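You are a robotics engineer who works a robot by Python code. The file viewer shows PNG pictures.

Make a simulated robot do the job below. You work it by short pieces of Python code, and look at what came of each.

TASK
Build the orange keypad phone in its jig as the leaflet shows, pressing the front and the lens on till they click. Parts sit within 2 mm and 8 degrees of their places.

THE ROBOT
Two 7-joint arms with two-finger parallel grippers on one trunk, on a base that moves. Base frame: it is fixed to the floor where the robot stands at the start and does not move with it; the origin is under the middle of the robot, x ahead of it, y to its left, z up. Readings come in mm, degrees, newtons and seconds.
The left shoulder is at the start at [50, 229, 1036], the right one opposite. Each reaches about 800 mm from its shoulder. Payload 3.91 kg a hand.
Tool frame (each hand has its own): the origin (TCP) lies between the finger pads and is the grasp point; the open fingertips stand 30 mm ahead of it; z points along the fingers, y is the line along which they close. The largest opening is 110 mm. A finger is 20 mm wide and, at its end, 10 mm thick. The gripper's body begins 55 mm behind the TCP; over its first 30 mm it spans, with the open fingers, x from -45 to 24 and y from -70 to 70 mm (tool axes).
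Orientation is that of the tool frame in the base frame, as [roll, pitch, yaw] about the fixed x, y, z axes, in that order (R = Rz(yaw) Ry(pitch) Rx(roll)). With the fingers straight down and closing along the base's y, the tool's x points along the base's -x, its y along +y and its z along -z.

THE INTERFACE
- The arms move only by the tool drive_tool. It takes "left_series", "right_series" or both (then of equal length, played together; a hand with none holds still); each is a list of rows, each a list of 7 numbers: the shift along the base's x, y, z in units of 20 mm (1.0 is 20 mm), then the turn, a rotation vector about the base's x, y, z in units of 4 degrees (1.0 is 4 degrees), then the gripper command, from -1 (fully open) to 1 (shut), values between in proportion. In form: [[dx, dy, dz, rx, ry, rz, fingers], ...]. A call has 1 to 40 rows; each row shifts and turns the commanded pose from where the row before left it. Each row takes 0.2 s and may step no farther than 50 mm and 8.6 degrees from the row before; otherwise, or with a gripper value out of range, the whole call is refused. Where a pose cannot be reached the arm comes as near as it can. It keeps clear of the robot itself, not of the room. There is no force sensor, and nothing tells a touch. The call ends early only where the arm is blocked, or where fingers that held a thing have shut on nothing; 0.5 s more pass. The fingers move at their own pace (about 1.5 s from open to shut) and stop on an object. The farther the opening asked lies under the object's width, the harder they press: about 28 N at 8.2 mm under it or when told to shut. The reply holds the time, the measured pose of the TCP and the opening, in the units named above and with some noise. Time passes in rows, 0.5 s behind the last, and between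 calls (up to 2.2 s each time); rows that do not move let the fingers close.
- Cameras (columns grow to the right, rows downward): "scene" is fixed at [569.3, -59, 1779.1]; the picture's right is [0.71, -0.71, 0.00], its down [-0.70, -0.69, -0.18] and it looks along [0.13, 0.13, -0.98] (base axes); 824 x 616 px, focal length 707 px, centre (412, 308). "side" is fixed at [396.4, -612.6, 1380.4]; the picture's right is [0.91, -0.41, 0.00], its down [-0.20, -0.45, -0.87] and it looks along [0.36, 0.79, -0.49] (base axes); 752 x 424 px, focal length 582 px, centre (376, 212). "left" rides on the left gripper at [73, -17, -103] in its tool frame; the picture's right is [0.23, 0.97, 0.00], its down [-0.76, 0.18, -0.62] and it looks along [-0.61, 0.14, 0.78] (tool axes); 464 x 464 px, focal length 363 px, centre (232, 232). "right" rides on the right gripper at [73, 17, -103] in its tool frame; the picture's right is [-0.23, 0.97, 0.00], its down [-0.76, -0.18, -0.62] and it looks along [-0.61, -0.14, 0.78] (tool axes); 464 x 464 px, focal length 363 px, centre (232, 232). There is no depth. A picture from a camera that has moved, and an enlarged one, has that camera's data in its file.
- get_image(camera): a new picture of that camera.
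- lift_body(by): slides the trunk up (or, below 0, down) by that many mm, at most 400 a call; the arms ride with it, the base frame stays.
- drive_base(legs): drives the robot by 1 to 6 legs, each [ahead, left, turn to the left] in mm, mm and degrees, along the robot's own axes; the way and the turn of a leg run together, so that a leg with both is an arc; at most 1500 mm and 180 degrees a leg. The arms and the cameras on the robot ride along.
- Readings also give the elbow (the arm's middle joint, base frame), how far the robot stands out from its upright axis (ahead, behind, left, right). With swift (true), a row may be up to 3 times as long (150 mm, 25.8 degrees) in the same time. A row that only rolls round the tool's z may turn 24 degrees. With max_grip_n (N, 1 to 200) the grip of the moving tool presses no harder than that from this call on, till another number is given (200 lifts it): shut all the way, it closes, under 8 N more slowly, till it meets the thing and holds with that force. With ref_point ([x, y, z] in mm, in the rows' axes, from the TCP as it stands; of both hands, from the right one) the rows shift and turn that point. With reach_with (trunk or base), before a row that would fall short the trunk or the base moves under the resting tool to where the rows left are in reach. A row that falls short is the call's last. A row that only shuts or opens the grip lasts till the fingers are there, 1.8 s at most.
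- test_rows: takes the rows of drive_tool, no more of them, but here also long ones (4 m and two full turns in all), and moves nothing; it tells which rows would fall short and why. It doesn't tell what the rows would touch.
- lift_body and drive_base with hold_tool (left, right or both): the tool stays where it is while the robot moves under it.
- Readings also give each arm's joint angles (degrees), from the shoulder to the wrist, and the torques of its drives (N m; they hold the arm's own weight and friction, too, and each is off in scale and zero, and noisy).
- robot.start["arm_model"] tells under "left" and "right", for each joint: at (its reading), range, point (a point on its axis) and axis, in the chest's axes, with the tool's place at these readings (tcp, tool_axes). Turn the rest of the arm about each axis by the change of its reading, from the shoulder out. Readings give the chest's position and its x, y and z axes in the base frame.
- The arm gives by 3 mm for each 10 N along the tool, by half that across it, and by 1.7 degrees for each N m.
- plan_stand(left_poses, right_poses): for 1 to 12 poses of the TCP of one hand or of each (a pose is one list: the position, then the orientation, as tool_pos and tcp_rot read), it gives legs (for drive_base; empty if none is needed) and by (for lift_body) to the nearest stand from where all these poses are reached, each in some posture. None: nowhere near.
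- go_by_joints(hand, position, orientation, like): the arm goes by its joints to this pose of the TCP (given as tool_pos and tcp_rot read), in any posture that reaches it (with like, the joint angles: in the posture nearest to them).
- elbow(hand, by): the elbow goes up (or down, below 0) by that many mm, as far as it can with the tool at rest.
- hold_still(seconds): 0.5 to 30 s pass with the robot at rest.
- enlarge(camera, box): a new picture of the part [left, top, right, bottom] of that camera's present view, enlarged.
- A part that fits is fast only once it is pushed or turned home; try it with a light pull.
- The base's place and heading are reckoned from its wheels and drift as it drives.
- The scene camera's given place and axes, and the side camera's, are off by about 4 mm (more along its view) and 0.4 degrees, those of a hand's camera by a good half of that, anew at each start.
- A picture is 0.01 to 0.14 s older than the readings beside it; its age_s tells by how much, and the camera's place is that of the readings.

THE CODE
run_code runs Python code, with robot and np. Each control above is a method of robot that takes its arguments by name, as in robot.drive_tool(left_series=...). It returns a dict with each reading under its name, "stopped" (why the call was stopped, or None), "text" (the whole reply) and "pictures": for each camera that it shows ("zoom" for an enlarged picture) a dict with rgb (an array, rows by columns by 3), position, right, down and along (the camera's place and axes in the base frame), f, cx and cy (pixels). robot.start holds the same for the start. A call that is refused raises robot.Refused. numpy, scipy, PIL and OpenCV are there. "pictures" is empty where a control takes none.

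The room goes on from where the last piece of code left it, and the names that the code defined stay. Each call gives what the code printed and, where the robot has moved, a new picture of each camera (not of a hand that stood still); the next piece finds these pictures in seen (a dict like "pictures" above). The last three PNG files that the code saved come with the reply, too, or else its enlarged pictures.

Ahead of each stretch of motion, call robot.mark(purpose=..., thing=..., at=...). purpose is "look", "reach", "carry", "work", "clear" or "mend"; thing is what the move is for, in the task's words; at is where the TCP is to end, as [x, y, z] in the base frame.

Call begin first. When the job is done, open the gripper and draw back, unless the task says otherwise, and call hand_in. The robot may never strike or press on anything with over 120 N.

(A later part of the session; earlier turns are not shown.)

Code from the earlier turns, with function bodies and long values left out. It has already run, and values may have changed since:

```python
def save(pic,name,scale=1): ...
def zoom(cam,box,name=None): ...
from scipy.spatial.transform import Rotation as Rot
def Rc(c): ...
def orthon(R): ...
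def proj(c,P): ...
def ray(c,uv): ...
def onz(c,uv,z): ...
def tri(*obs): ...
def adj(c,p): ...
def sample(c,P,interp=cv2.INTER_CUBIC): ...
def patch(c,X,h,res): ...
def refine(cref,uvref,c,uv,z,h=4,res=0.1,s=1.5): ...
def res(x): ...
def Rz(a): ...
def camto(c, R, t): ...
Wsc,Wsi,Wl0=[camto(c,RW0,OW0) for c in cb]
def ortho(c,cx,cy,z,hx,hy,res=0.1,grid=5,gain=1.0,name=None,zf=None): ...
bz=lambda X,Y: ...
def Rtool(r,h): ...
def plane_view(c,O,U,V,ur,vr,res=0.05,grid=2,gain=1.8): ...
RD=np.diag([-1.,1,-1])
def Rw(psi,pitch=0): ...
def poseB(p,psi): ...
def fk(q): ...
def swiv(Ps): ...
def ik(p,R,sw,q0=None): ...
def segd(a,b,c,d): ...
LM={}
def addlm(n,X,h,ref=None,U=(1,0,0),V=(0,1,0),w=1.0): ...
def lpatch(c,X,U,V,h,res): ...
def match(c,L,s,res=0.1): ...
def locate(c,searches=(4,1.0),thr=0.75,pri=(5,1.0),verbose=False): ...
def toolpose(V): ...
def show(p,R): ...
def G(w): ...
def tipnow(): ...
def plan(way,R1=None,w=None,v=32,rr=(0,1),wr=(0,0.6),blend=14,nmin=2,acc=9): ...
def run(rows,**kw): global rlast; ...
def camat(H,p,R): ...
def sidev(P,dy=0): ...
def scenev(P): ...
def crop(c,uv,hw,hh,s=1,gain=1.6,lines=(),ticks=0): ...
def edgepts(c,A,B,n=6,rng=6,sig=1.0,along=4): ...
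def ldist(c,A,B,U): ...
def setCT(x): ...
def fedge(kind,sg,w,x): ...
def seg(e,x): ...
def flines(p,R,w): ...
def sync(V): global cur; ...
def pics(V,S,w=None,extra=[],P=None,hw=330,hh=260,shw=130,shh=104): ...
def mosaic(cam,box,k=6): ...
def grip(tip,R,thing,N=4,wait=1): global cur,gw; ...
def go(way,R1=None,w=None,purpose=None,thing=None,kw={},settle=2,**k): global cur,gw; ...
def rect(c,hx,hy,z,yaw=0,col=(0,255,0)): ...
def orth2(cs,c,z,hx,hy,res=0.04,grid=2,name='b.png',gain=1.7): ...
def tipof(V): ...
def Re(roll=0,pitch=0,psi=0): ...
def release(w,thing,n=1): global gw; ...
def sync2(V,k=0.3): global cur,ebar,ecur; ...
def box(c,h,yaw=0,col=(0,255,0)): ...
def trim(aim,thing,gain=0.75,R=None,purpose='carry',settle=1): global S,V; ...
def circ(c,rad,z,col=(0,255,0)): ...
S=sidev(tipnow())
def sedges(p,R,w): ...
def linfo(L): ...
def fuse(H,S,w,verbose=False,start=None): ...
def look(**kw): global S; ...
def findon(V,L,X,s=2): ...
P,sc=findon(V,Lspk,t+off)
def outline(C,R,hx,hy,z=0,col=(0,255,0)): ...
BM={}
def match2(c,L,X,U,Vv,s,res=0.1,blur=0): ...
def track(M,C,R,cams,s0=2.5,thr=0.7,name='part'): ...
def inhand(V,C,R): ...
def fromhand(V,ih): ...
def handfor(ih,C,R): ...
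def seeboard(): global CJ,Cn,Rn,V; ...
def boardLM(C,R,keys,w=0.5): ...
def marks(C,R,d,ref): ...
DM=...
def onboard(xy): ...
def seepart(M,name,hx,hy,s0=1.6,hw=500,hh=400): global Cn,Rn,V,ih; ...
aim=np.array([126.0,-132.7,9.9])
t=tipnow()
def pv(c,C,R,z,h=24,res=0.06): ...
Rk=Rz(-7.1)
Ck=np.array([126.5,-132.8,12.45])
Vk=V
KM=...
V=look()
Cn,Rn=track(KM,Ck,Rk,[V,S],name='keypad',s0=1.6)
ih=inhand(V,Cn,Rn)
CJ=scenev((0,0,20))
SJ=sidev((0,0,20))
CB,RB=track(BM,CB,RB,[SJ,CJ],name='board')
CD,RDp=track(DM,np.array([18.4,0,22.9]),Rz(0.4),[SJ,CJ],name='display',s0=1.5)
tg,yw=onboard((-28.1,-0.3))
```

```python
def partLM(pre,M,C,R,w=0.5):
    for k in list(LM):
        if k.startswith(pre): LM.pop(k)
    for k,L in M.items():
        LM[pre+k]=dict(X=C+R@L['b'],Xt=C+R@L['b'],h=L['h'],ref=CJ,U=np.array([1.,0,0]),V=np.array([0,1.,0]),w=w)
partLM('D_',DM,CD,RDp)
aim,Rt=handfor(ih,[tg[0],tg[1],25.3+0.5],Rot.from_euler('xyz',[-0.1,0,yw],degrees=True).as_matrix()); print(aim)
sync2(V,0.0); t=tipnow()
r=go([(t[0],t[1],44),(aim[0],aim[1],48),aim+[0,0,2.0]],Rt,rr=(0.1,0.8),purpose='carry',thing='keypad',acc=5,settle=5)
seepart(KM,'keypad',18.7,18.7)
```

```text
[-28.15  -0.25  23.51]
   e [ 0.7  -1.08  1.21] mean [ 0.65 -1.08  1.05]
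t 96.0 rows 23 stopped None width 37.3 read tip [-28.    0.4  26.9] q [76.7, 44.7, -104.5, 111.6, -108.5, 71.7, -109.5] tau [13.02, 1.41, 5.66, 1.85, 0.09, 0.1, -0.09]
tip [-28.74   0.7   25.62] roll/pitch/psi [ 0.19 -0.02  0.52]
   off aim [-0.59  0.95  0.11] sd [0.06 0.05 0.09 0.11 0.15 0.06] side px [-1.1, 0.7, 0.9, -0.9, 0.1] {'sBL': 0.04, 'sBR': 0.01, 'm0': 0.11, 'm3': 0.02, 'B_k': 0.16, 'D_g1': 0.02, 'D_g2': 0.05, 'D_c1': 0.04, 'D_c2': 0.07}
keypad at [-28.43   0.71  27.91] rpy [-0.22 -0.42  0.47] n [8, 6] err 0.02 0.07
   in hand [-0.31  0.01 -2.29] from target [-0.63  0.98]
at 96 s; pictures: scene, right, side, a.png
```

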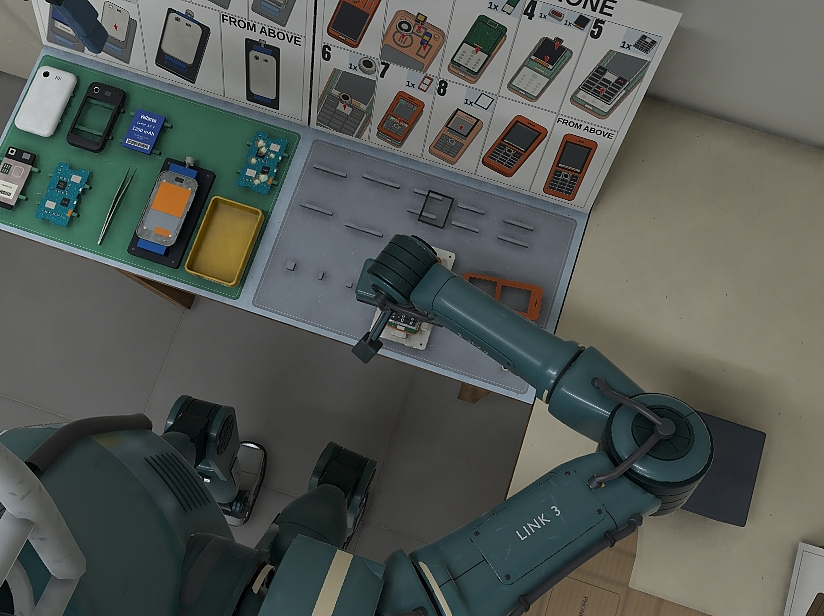

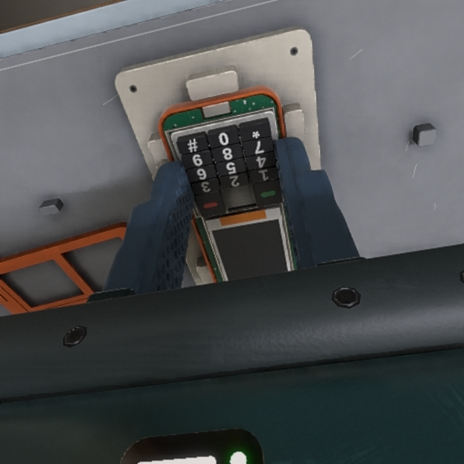

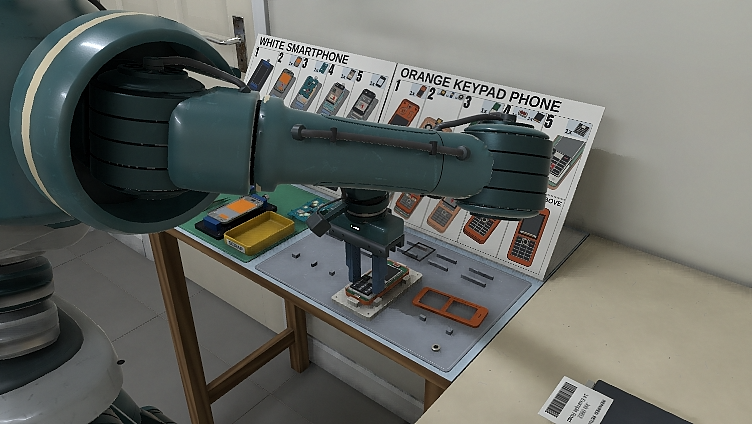

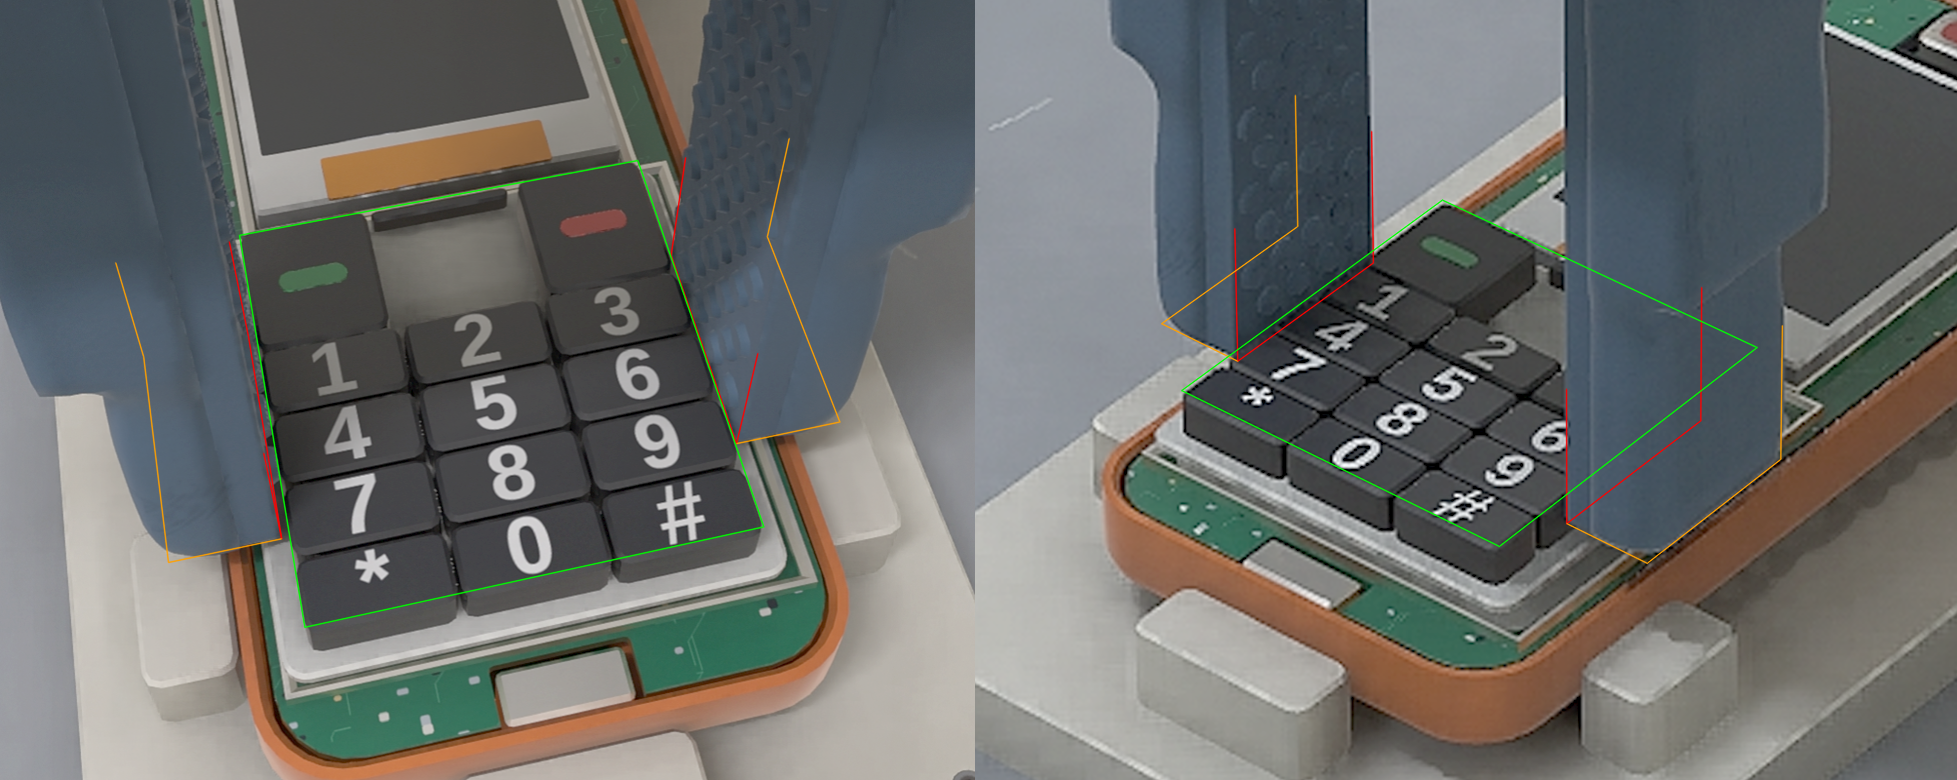

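```python
sync2(V,0.4)
r=go([aim+[0,0,0.4]],None,purpose='carry',thing='keypad',acc=2,settle=6)
seepart(KM,'keypad',18.7,18.7)
if np.abs(Cn[:2]-tg).max()<0.45 and tipof(V)[2]<24.7:
    release(43,'keypad'); V=look(); Cn,Rn=track(KM,np.array([tg[0],tg[1],25.3]),Rz(yw),[V,S],name='keypad',s0=1.6)
    pics(V,S,extra=[],hw=500,hh=400,shw=170,shh=135)
```

```text
e [ 0.06 -0.13  1.16] mean [ 0.53 -0.89  1.07]
t 97.9 rows 9 stopped None width 37.3 read tip [-26.5   0.4  26.4] q [76.7, 44.7, -104.5, 111.2, -108.5, 71.5, -109.8] tau [12.58, 1.14, 5.73, 1.83, 0.07, 0.14, -0.05]
tip [-27.47   0.1   24.64] roll/pitch/psi [ 0.15 -0.08  0.52]
   off aim [0.68 0.35 0.73] sd [0.06 0.05 0.09 0.1  0.15 0.06] side px [-2.0, 0.5, 1.3, -0.7, -0.4] {'sBL': 0.04, 'sBR': 0.02, 'm0': 0.1, 'm3': 0.03, 'fw2': 0.24, 'B_k': 0.14, 'D_g1': 0.01, 'D_g2': 0.04, 'D_c1': 0.03, 'D_c2': 0.06}
keypad at [-27.15   0.11  26.91] rpy [-0.24 -0.37  0.49] n [8, 6] err 0.02 0.15
   in hand [-0.33  0.01 -2.27] from target [0.66 0.38]
at 98 s; pictures: scene, side, a.png
```

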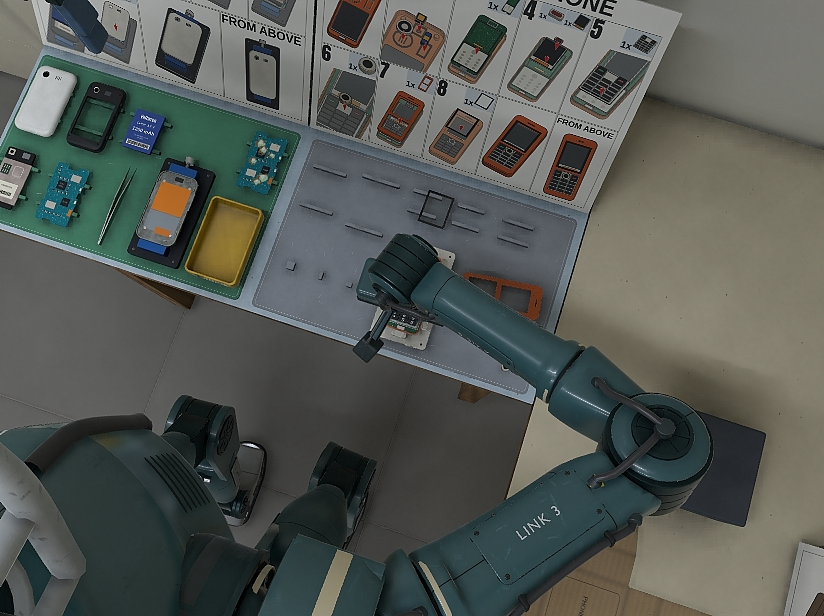

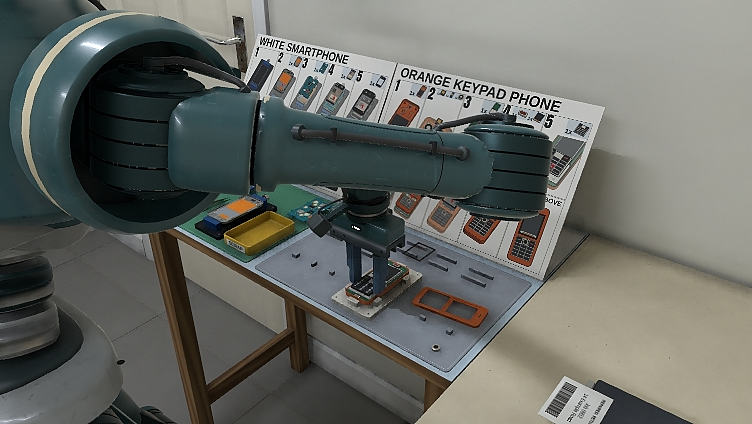

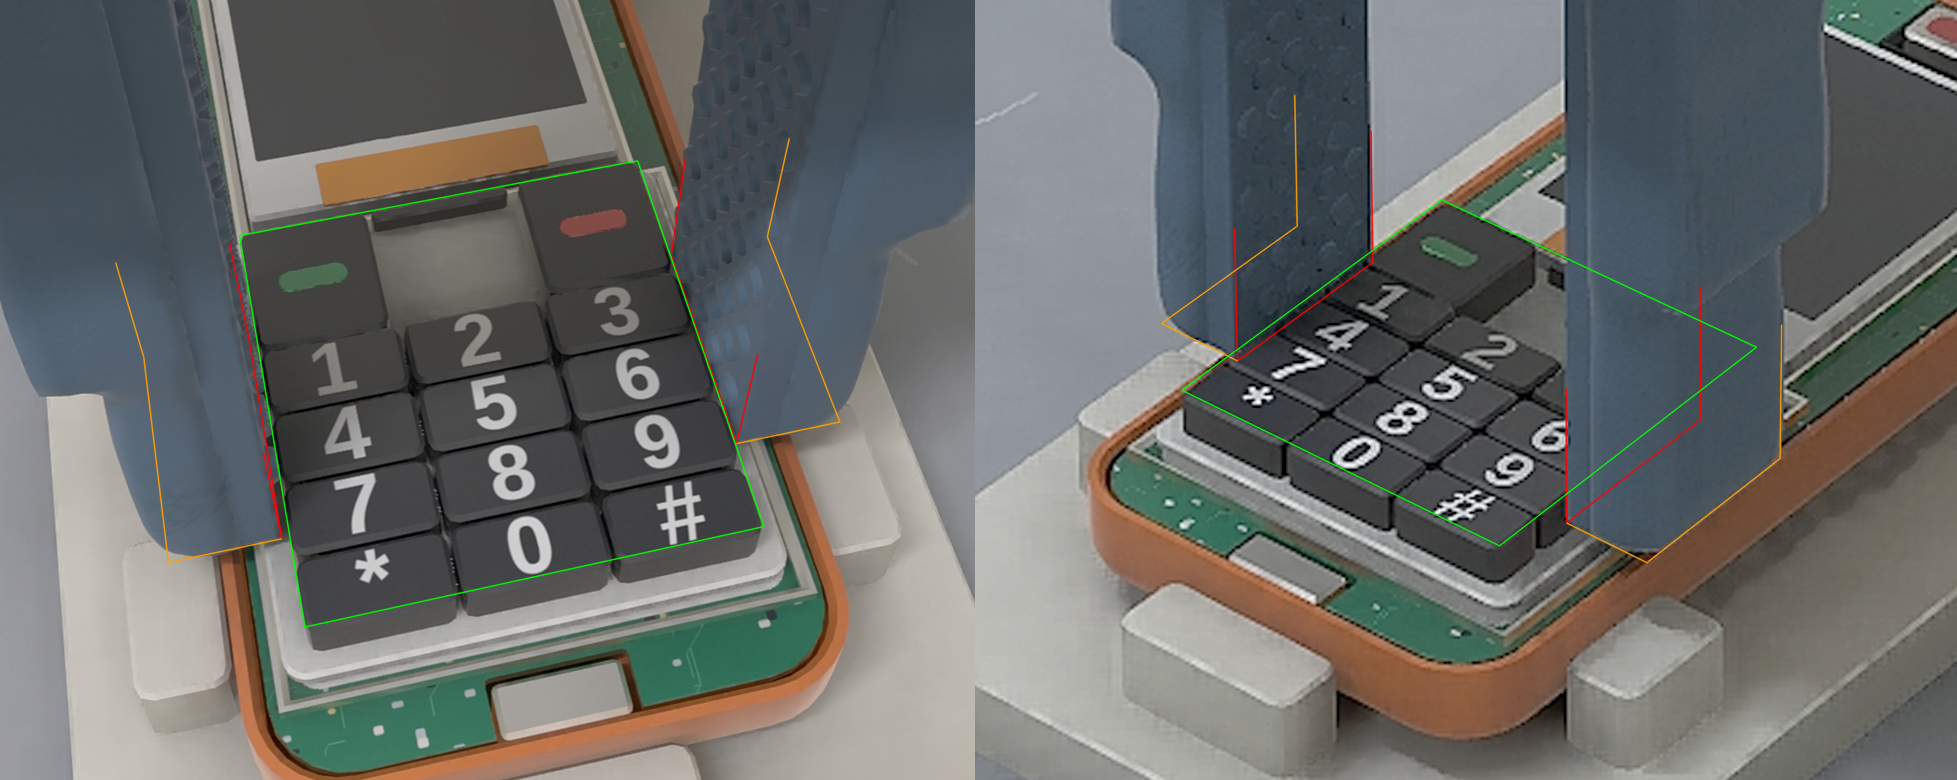

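```python
sync2(V,1.0)
r=go([tipnow()+[-0.35,-0.25,-0.85]],None,purpose='carry',thing='keypad',acc=2,settle=5)
seepart(KM,'keypad',18.7,18.7)
if np.abs(Cn[:2]-tg).max()<0.6 and tipof(V)[2]<24.4:
    release(43,'keypad'); V=look(); Cn,Rn=track(KM,np.array([tg[0],tg[1],25.3]),Rz(yw),[V,S],name='keypad',s0=1.6)
    pics(V,S,extra=[],hw=500,hh=400,shw=170,shh=135)
```

```text
e [ 1.03 -0.24  1.84] mean [ 0.63 -0.76  1.23]
t 99.4 rows 7 stopped None width 37.3 read tip [-26.7  -0.4  24.7] q [76.5, 44.8, -104.6, 111.3, -108.7, 71.4, -109.7] tau [12.5, 0.84, 5.3, 1.57, 0.07, 0.13, -0.08]
tip [-28.46  -0.22  23.64] roll/pitch/psi [ 0.09 -0.23  0.5 ]
   off aim [-0.64 -0.07 -0.15] sd [0.06 0.05 0.09 0.11 0.16 0.06] side px [-1.1, 0.5, 1.1, -0.6, -0.7] {'sBL': 0.05, 'sBR': 0.03, 'm0': 0.1, 'm3': 0.04, 'B_k': 0.16, 'D_g1': 0.04, 'D_g2': 0.05, 'D_c1': 0.04, 'D_c2': 0.07}
keypad at [-28.11  -0.22  25.87] rpy [-0.3  -0.43  0.46] n [8, 6] err 0.01 0.04
   in hand [-0.36 -0.   -2.23] from target [-0.31  0.05]
t 100.0 rows 1 stopped None width 43.4 read tip [-26.7  -0.4  24.8] q [76.5, 44.7, -104.6, 111.3, -108.7, 71.4, -109.7] tau [12.7, 1.1, 5.57, 1.66, 0.07, 0.14, -0.1]
tip [-28.4   -0.18  23.59] roll/pitch/psi [ 0.15 -0.09  0.5 ]
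   off aim [-0.58 -0.03 -0.2 ] sd [0.06 0.05 0.09 0.1  0.16 0.06] side px [1.1, 0.1, 1.2, -0.7, 0.5] {'sBL': 0.06, 'sBR': 0.03, 'm0': 0.06, 'm3': 0.02, 'B_k': 0.22, 'D_g1': 0.03, 'D_g2': 0.05, 'D_c1': 0.06, 'D_c2': 0.08}
keypad at [-28.06  -0.22  25.37] rpy [-0.02  0.    0.38] n [8, 6] err 0.02 0.06
at 100 s; pictures: scene, right, side, a.png
```

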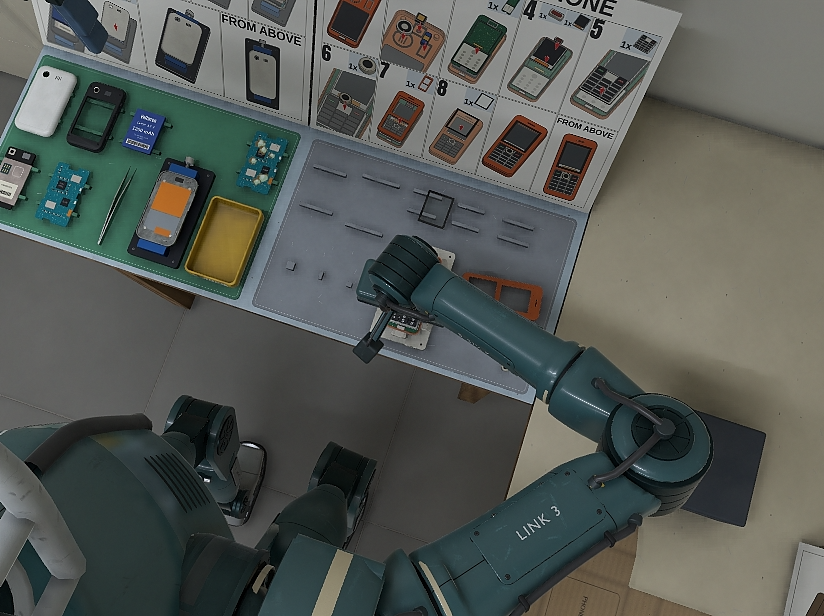

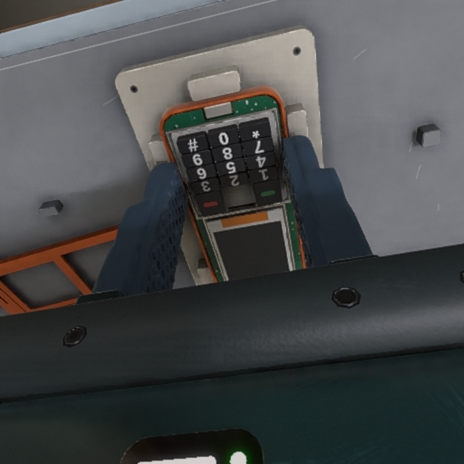

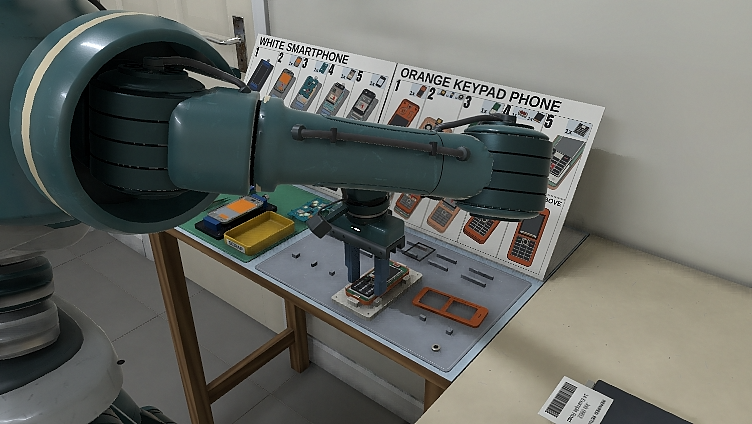

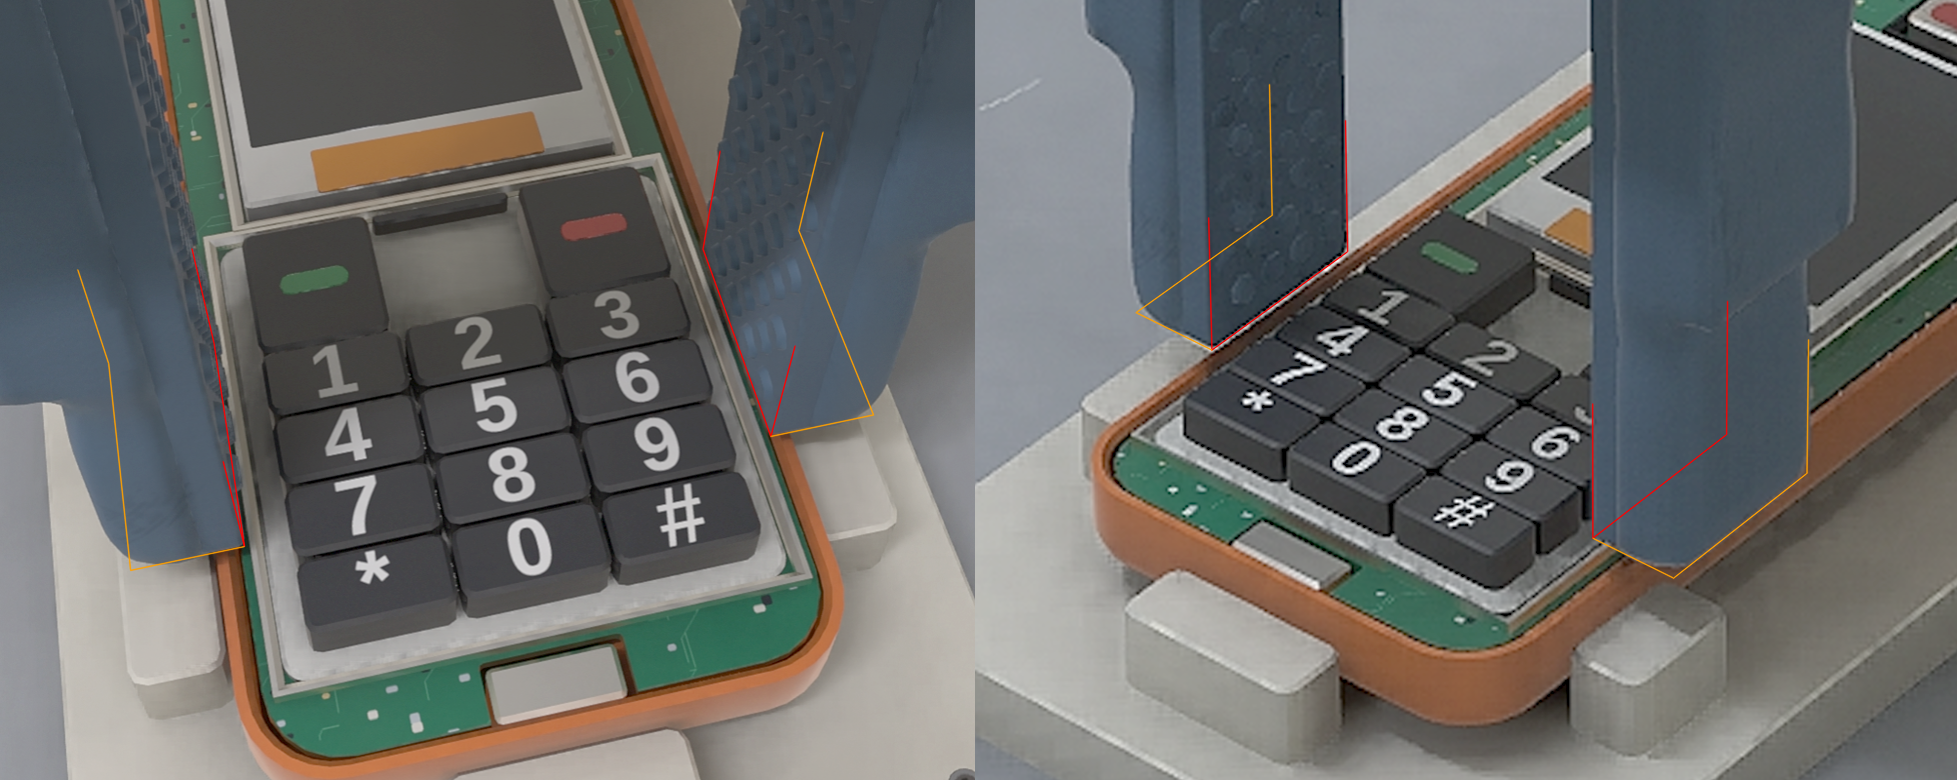

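```python
CK,RK=Cn,Rn
aim=np.array([-57.33,-151.98,2.9])
ebar=np.array([0.3,-0.8,0.7]); V['used']=1; sync2(V,0.0); t=tipnow()
r=go([(t[0],t[1],44),(aim[0],aim[1],34),aim+[0,0,0.4]],Re(0,0,0),w=20,wr=(0.25,0.65),purpose='reach',thing='navigation key',acc=5,settle=5)
V=look(); pics(V,S,extra=[circ(aim,6,4.1)])
CJ=scenev((0,0,20)); SJ=sidev((0,0,20)); CK,RK=track(KM,CK,RK,[SJ,CJ],name='keypad',s0=1.5); CD,RDp=track(DM,CD,RDp,[SJ,CJ],name='display',s0=1.5)
```

```text
e [ 0.44 -0.27  1.64] mean [ 0.3 -0.8  0.7]
t 104.3 rows 21 stopped None width 19.4 read tip [ -56.5 -151.5    4.5] q [75.0, 69.5, -108.0, 113.3, -109.0, 62.9, -130.8] tau [9.88, 2.47, 5.11, 1.58, 0.1, 0.17, -0.06]
tip [ -58.1  -151.37    3.7 ] roll/pitch/psi [ 0.35  0.11 -0.19]
   off aim [-0.77  0.61  0.4 ] sd [0.09 0.05 0.13 0.33 0.34 0.31] side px [0.4, 0.4, 0.2, -1.1, 0.8] {'nav': 0.03, 'mcBR': 0.04}
keypad at [-27.99  -0.13  25.26] rpy [0.07 0.05 0.43] n [7, 8] err 0.01 0.05
display at [18.64  0.07 22.87] rpy [-0.15  0.06  0.4 ] n [3, 6] err 0.01 0.05
at 104 s; pictures: scene, right, side, a.png
```

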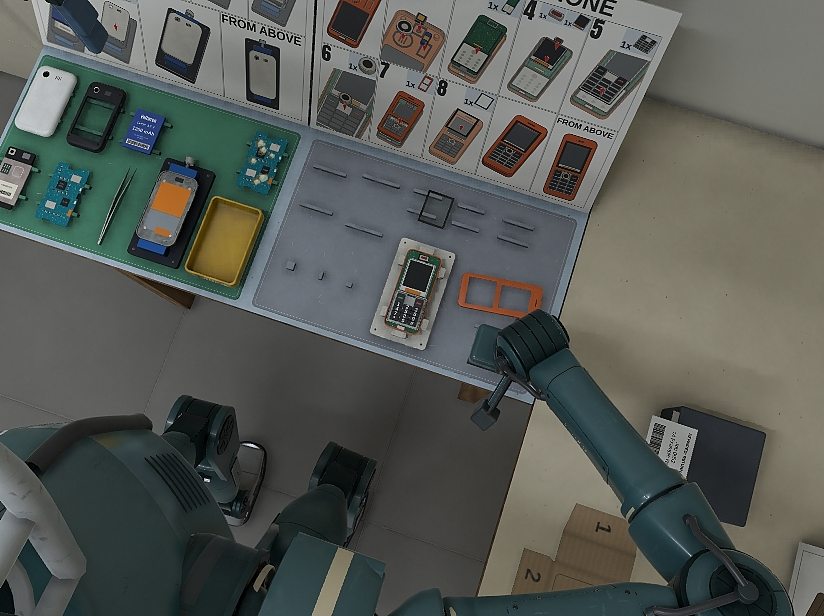

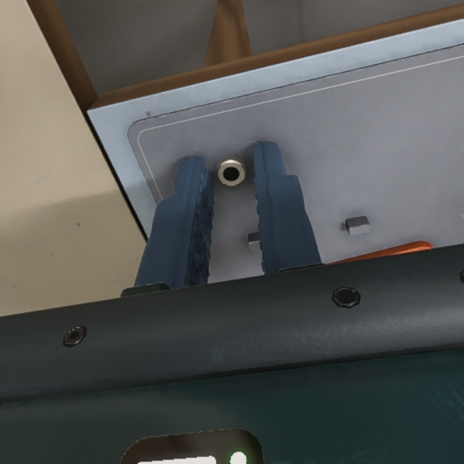

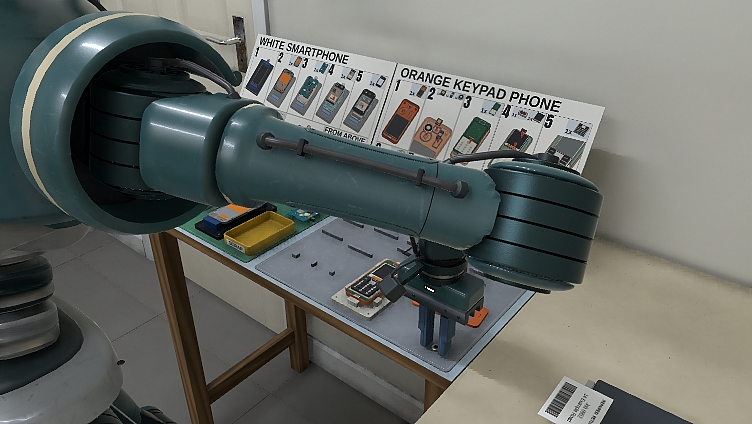

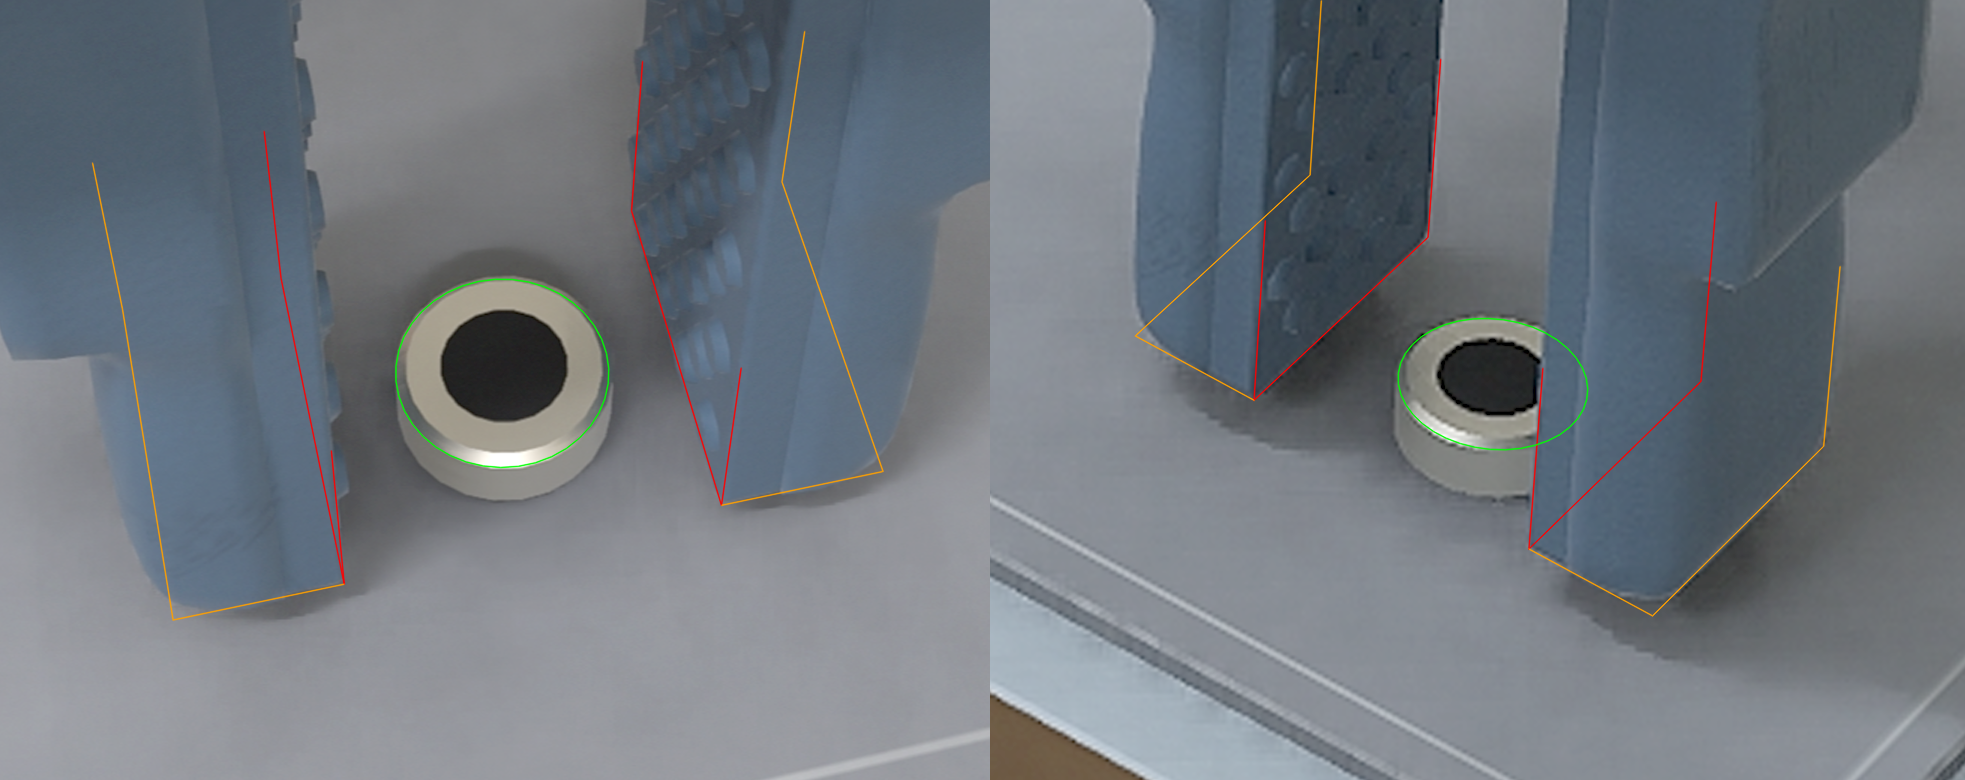

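```python
Vn=V; NM=marks(np.array([-57.33,-151.98,4.73]),np.eye(3),{'c':((0,0,0),4.2)},Wsc)
def navpos(V,S,X):
    u1,s1=match2(V,NM['c'],np.array(X,float),np.array([1.,0,0]),np.array([0,1.,0]),2); return onz(V,u1,X[2]),s1
aim=np.array([-58.0,-151.98,2.5])
d=trim(aim,'navigation key',gain=0.75,purpose='reach',settle=4)
if abs(d[1])<1.0 and abs(d[2])<0.6:
    grip(None,None,'navigation key',N=4); LM['nav']['w']=0.02; V=look()
    t=tipof(V); print(navpos(V,S,[t[0],t[1],4.73]))
pics(V,S,extra=[circ((-57.33,-151.98),6,4.1)]); orth2([V,S],(-57.3,-152),4.73,9,9,res=0.03)
```

```text
e [-0.47 -0.19  1.1 ] mean [ 0.15 -0.68  0.78]
t 105.6 rows 6 stopped None width 19.4 read tip [ -56.  -152.3    2.8] q [74.9, 69.5, -108.1, 113.0, -108.9, 62.8, -131.0] tau [9.65, 2.25, 5.53, 1.9, 0.04, 0.16, -0.1]
tip [ -57.79 -152.33    2.72] roll/pitch/psi [ 0.53  0.21 -0.3 ]
   off aim [ 0.23 -0.5  -0.08] sd [0.09 0.05 0.13 0.29 0.34 0.29] side px [0.3, 0.5, 0.2, -1.3, 0.5] {'nav': 0.02, 'mcBR': 0.05}
   from wanted [ 0.21 -0.35  0.22]
t 107.0 rows 1 stopped None width 11.6 read tip [ -55.9 -152.2    2.8] q [74.8, 69.5, -108.0, 113.1, -109.1, 62.8, -130.9] tau [9.54, 2.31, 5.27, 1.73, 0.11, 0.18, -0.06]
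tip [ -57.78 -152.31    2.88] roll/pitch/psi [ 0.58  0.16 -0.3 ]
   off aim [ 0.25 -0.48  0.08] sd [0.13 0.08 0.17 0.36 0.35 0.31] side px [-0.0, 0.7, 0.2, -1.6, 0.4] {'nav': 0.34, 'mcBR': 0.03}
(array([ -57.19, -152.29,    4.73]), 0.9887992143630981)
at 107 s; pictures: scene, right, side, a.png, b.png
```

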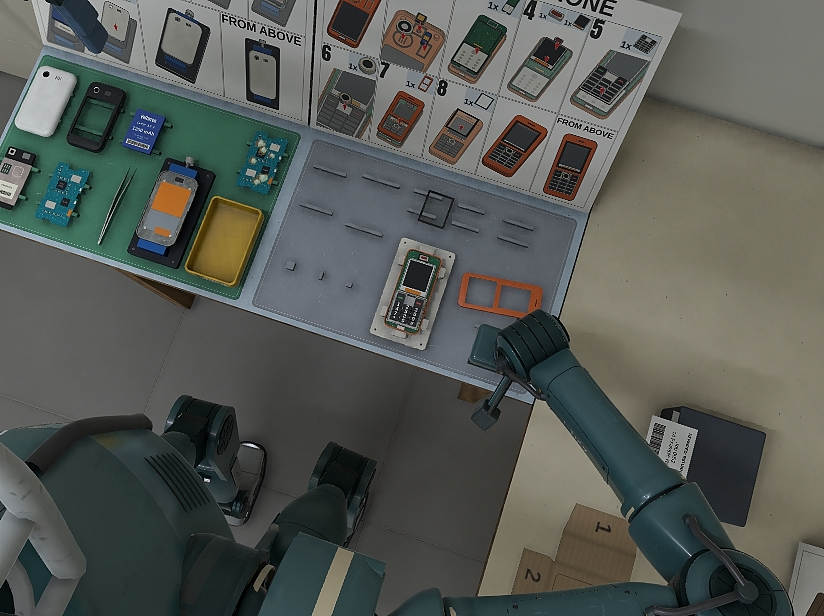

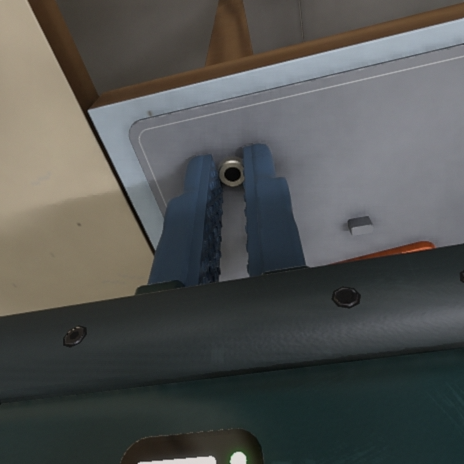

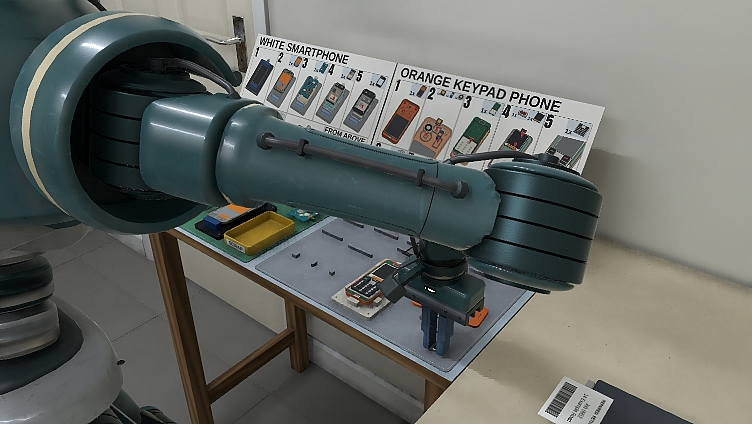

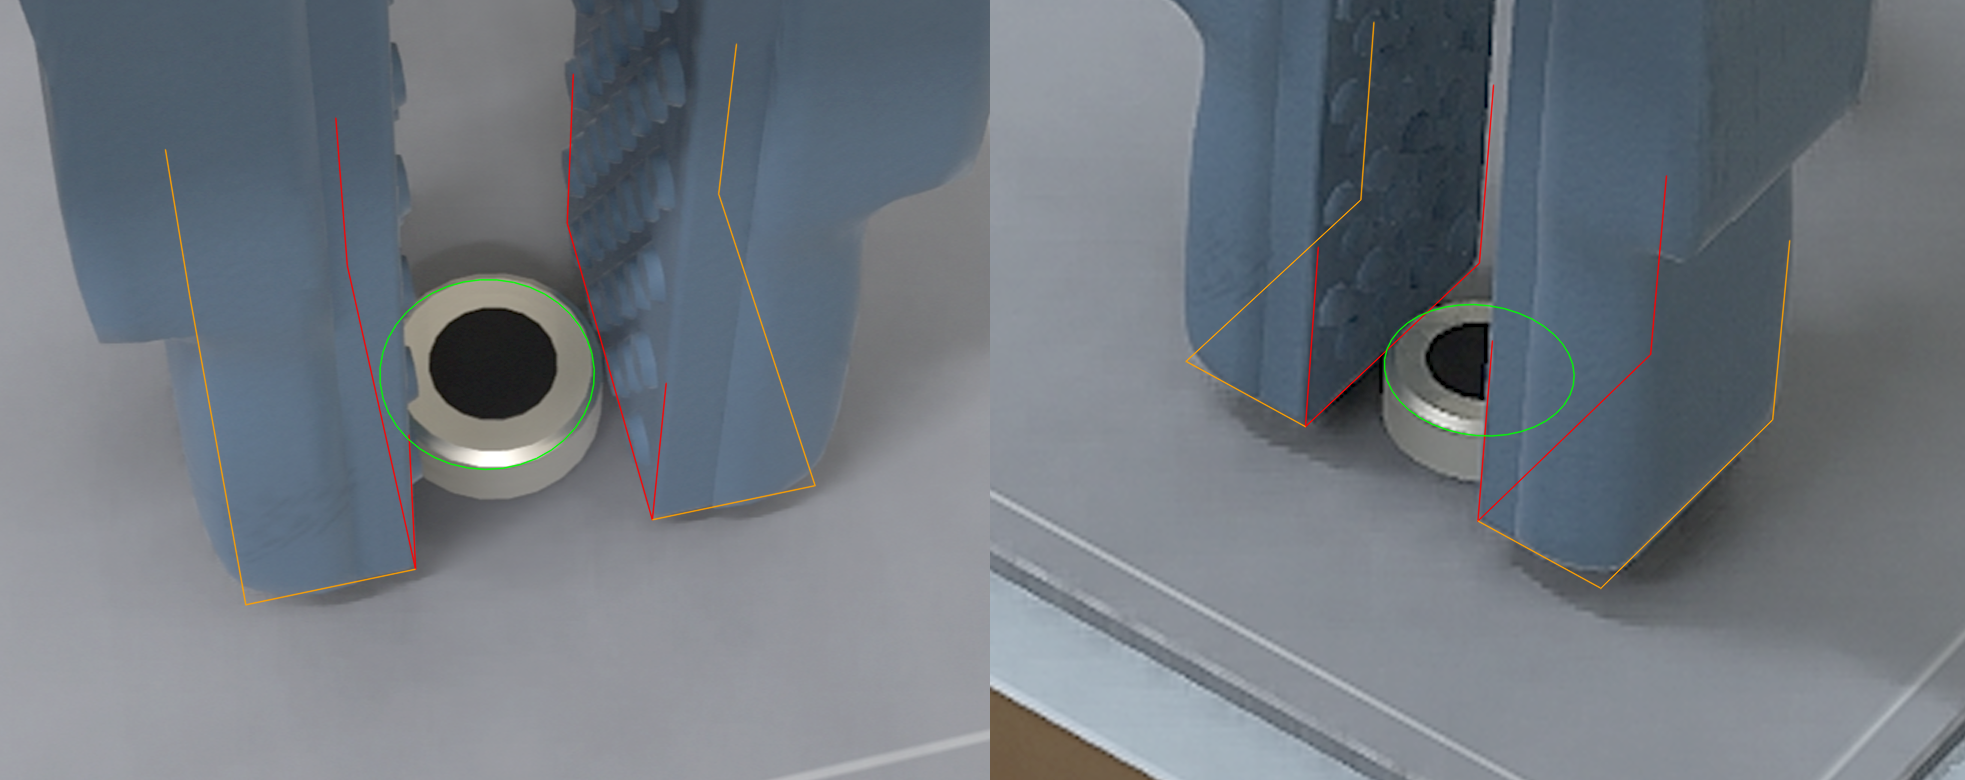

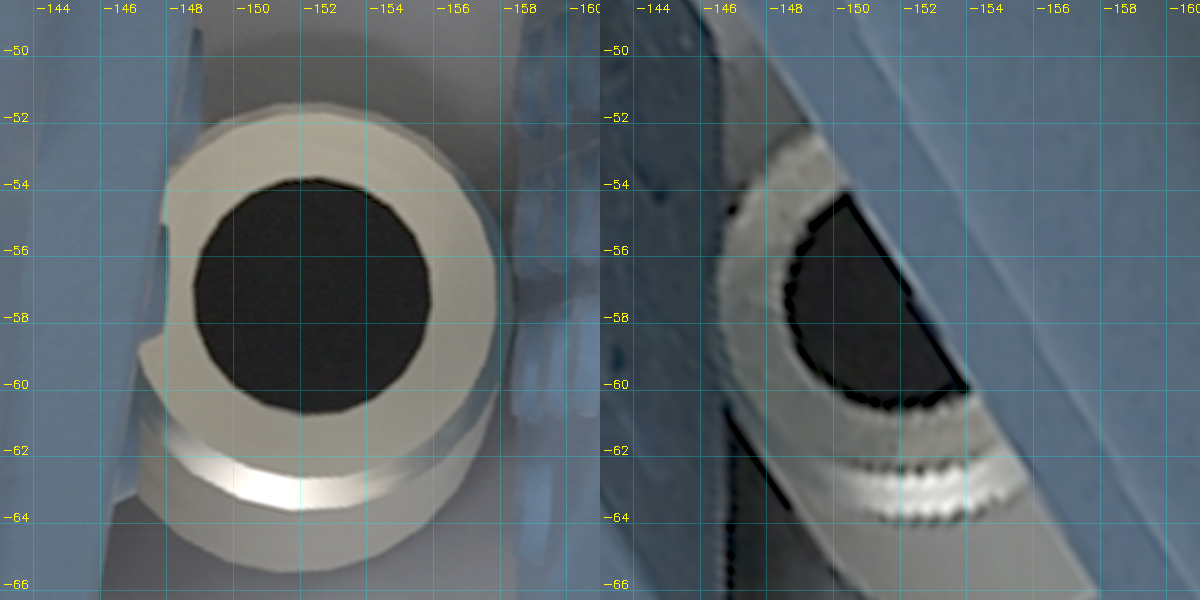

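```python
LM.pop('nav'); partLM('K_',KM,CK,RK); partLM('D_',DM,CD,RDp)
tg=(CK+RK@[12.8,0,0])[:2]; aim=np.array([tg[0]-0.5,tg[1],26.2]); print(aim)
ebar=np.array([0.55,-0.6,1.2]); V['used']=1; sync2(V,0.0); t=tipnow()
r=go([(t[0],t[1],44),(aim[0],aim[1],48),aim+[0,0,2.9]],Re(0.15,0,0),purpose='carry',thing='navigation key',acc=5,settle=5)
def seenav():
    global V,P
    V=look(); t=tipof(V); P,sc=navpos(V,S,t+[0.5,0,2.0]); print('key',P,round(sc,2),'from target',P[:2]-tg); pics(V,S)
seenav()
```

```text
[-15.69  -0.03  26.2 ]
   e [-0.22 -0.68  1.18] mean [ 0.55 -0.6   1.2 ]
t 111.3 rows 21 stopped None width 11.7 read tip [-13.9   1.3  31.6] q [78.4, 43.6, -104.9, 109.0, -106.3, 71.7, -111.2] tau [13.26, 1.45, 5.94, 1.51, 0.08, 0.11, -0.08]
tip [-14.93   0.23  30.01] roll/pitch/psi [-0.22 -0.01  0.24]
   off aim [0.76 0.26 0.91] sd [0.05 0.04 0.08 0.08 0.05 0.03] side px [0.4, 0.4, 1.5, -0.7, 0.2] {'sTL': 0.01, 'sBL': 0.15, 'sBR': 0.02, 'm0': 0.03, 'm3': 0.07, 'fw1': 0.15, 'fw2': 0.08, 'B_k': 0.08, 'B_l': 0.09, 'K_1': 0.06, 'K_3': 0.07, 'K_5': 0.05, 'K_s': 0.06, 'K_h': 0.08, 'K_0': 0.07, 'D_c2': 0.41, 'D_c4': 0.05}
key [-14.43   0.3   32.01] 0.99 from target [0.77 0.33]
at 111 s; pictures: scene, right, side, a.png
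```

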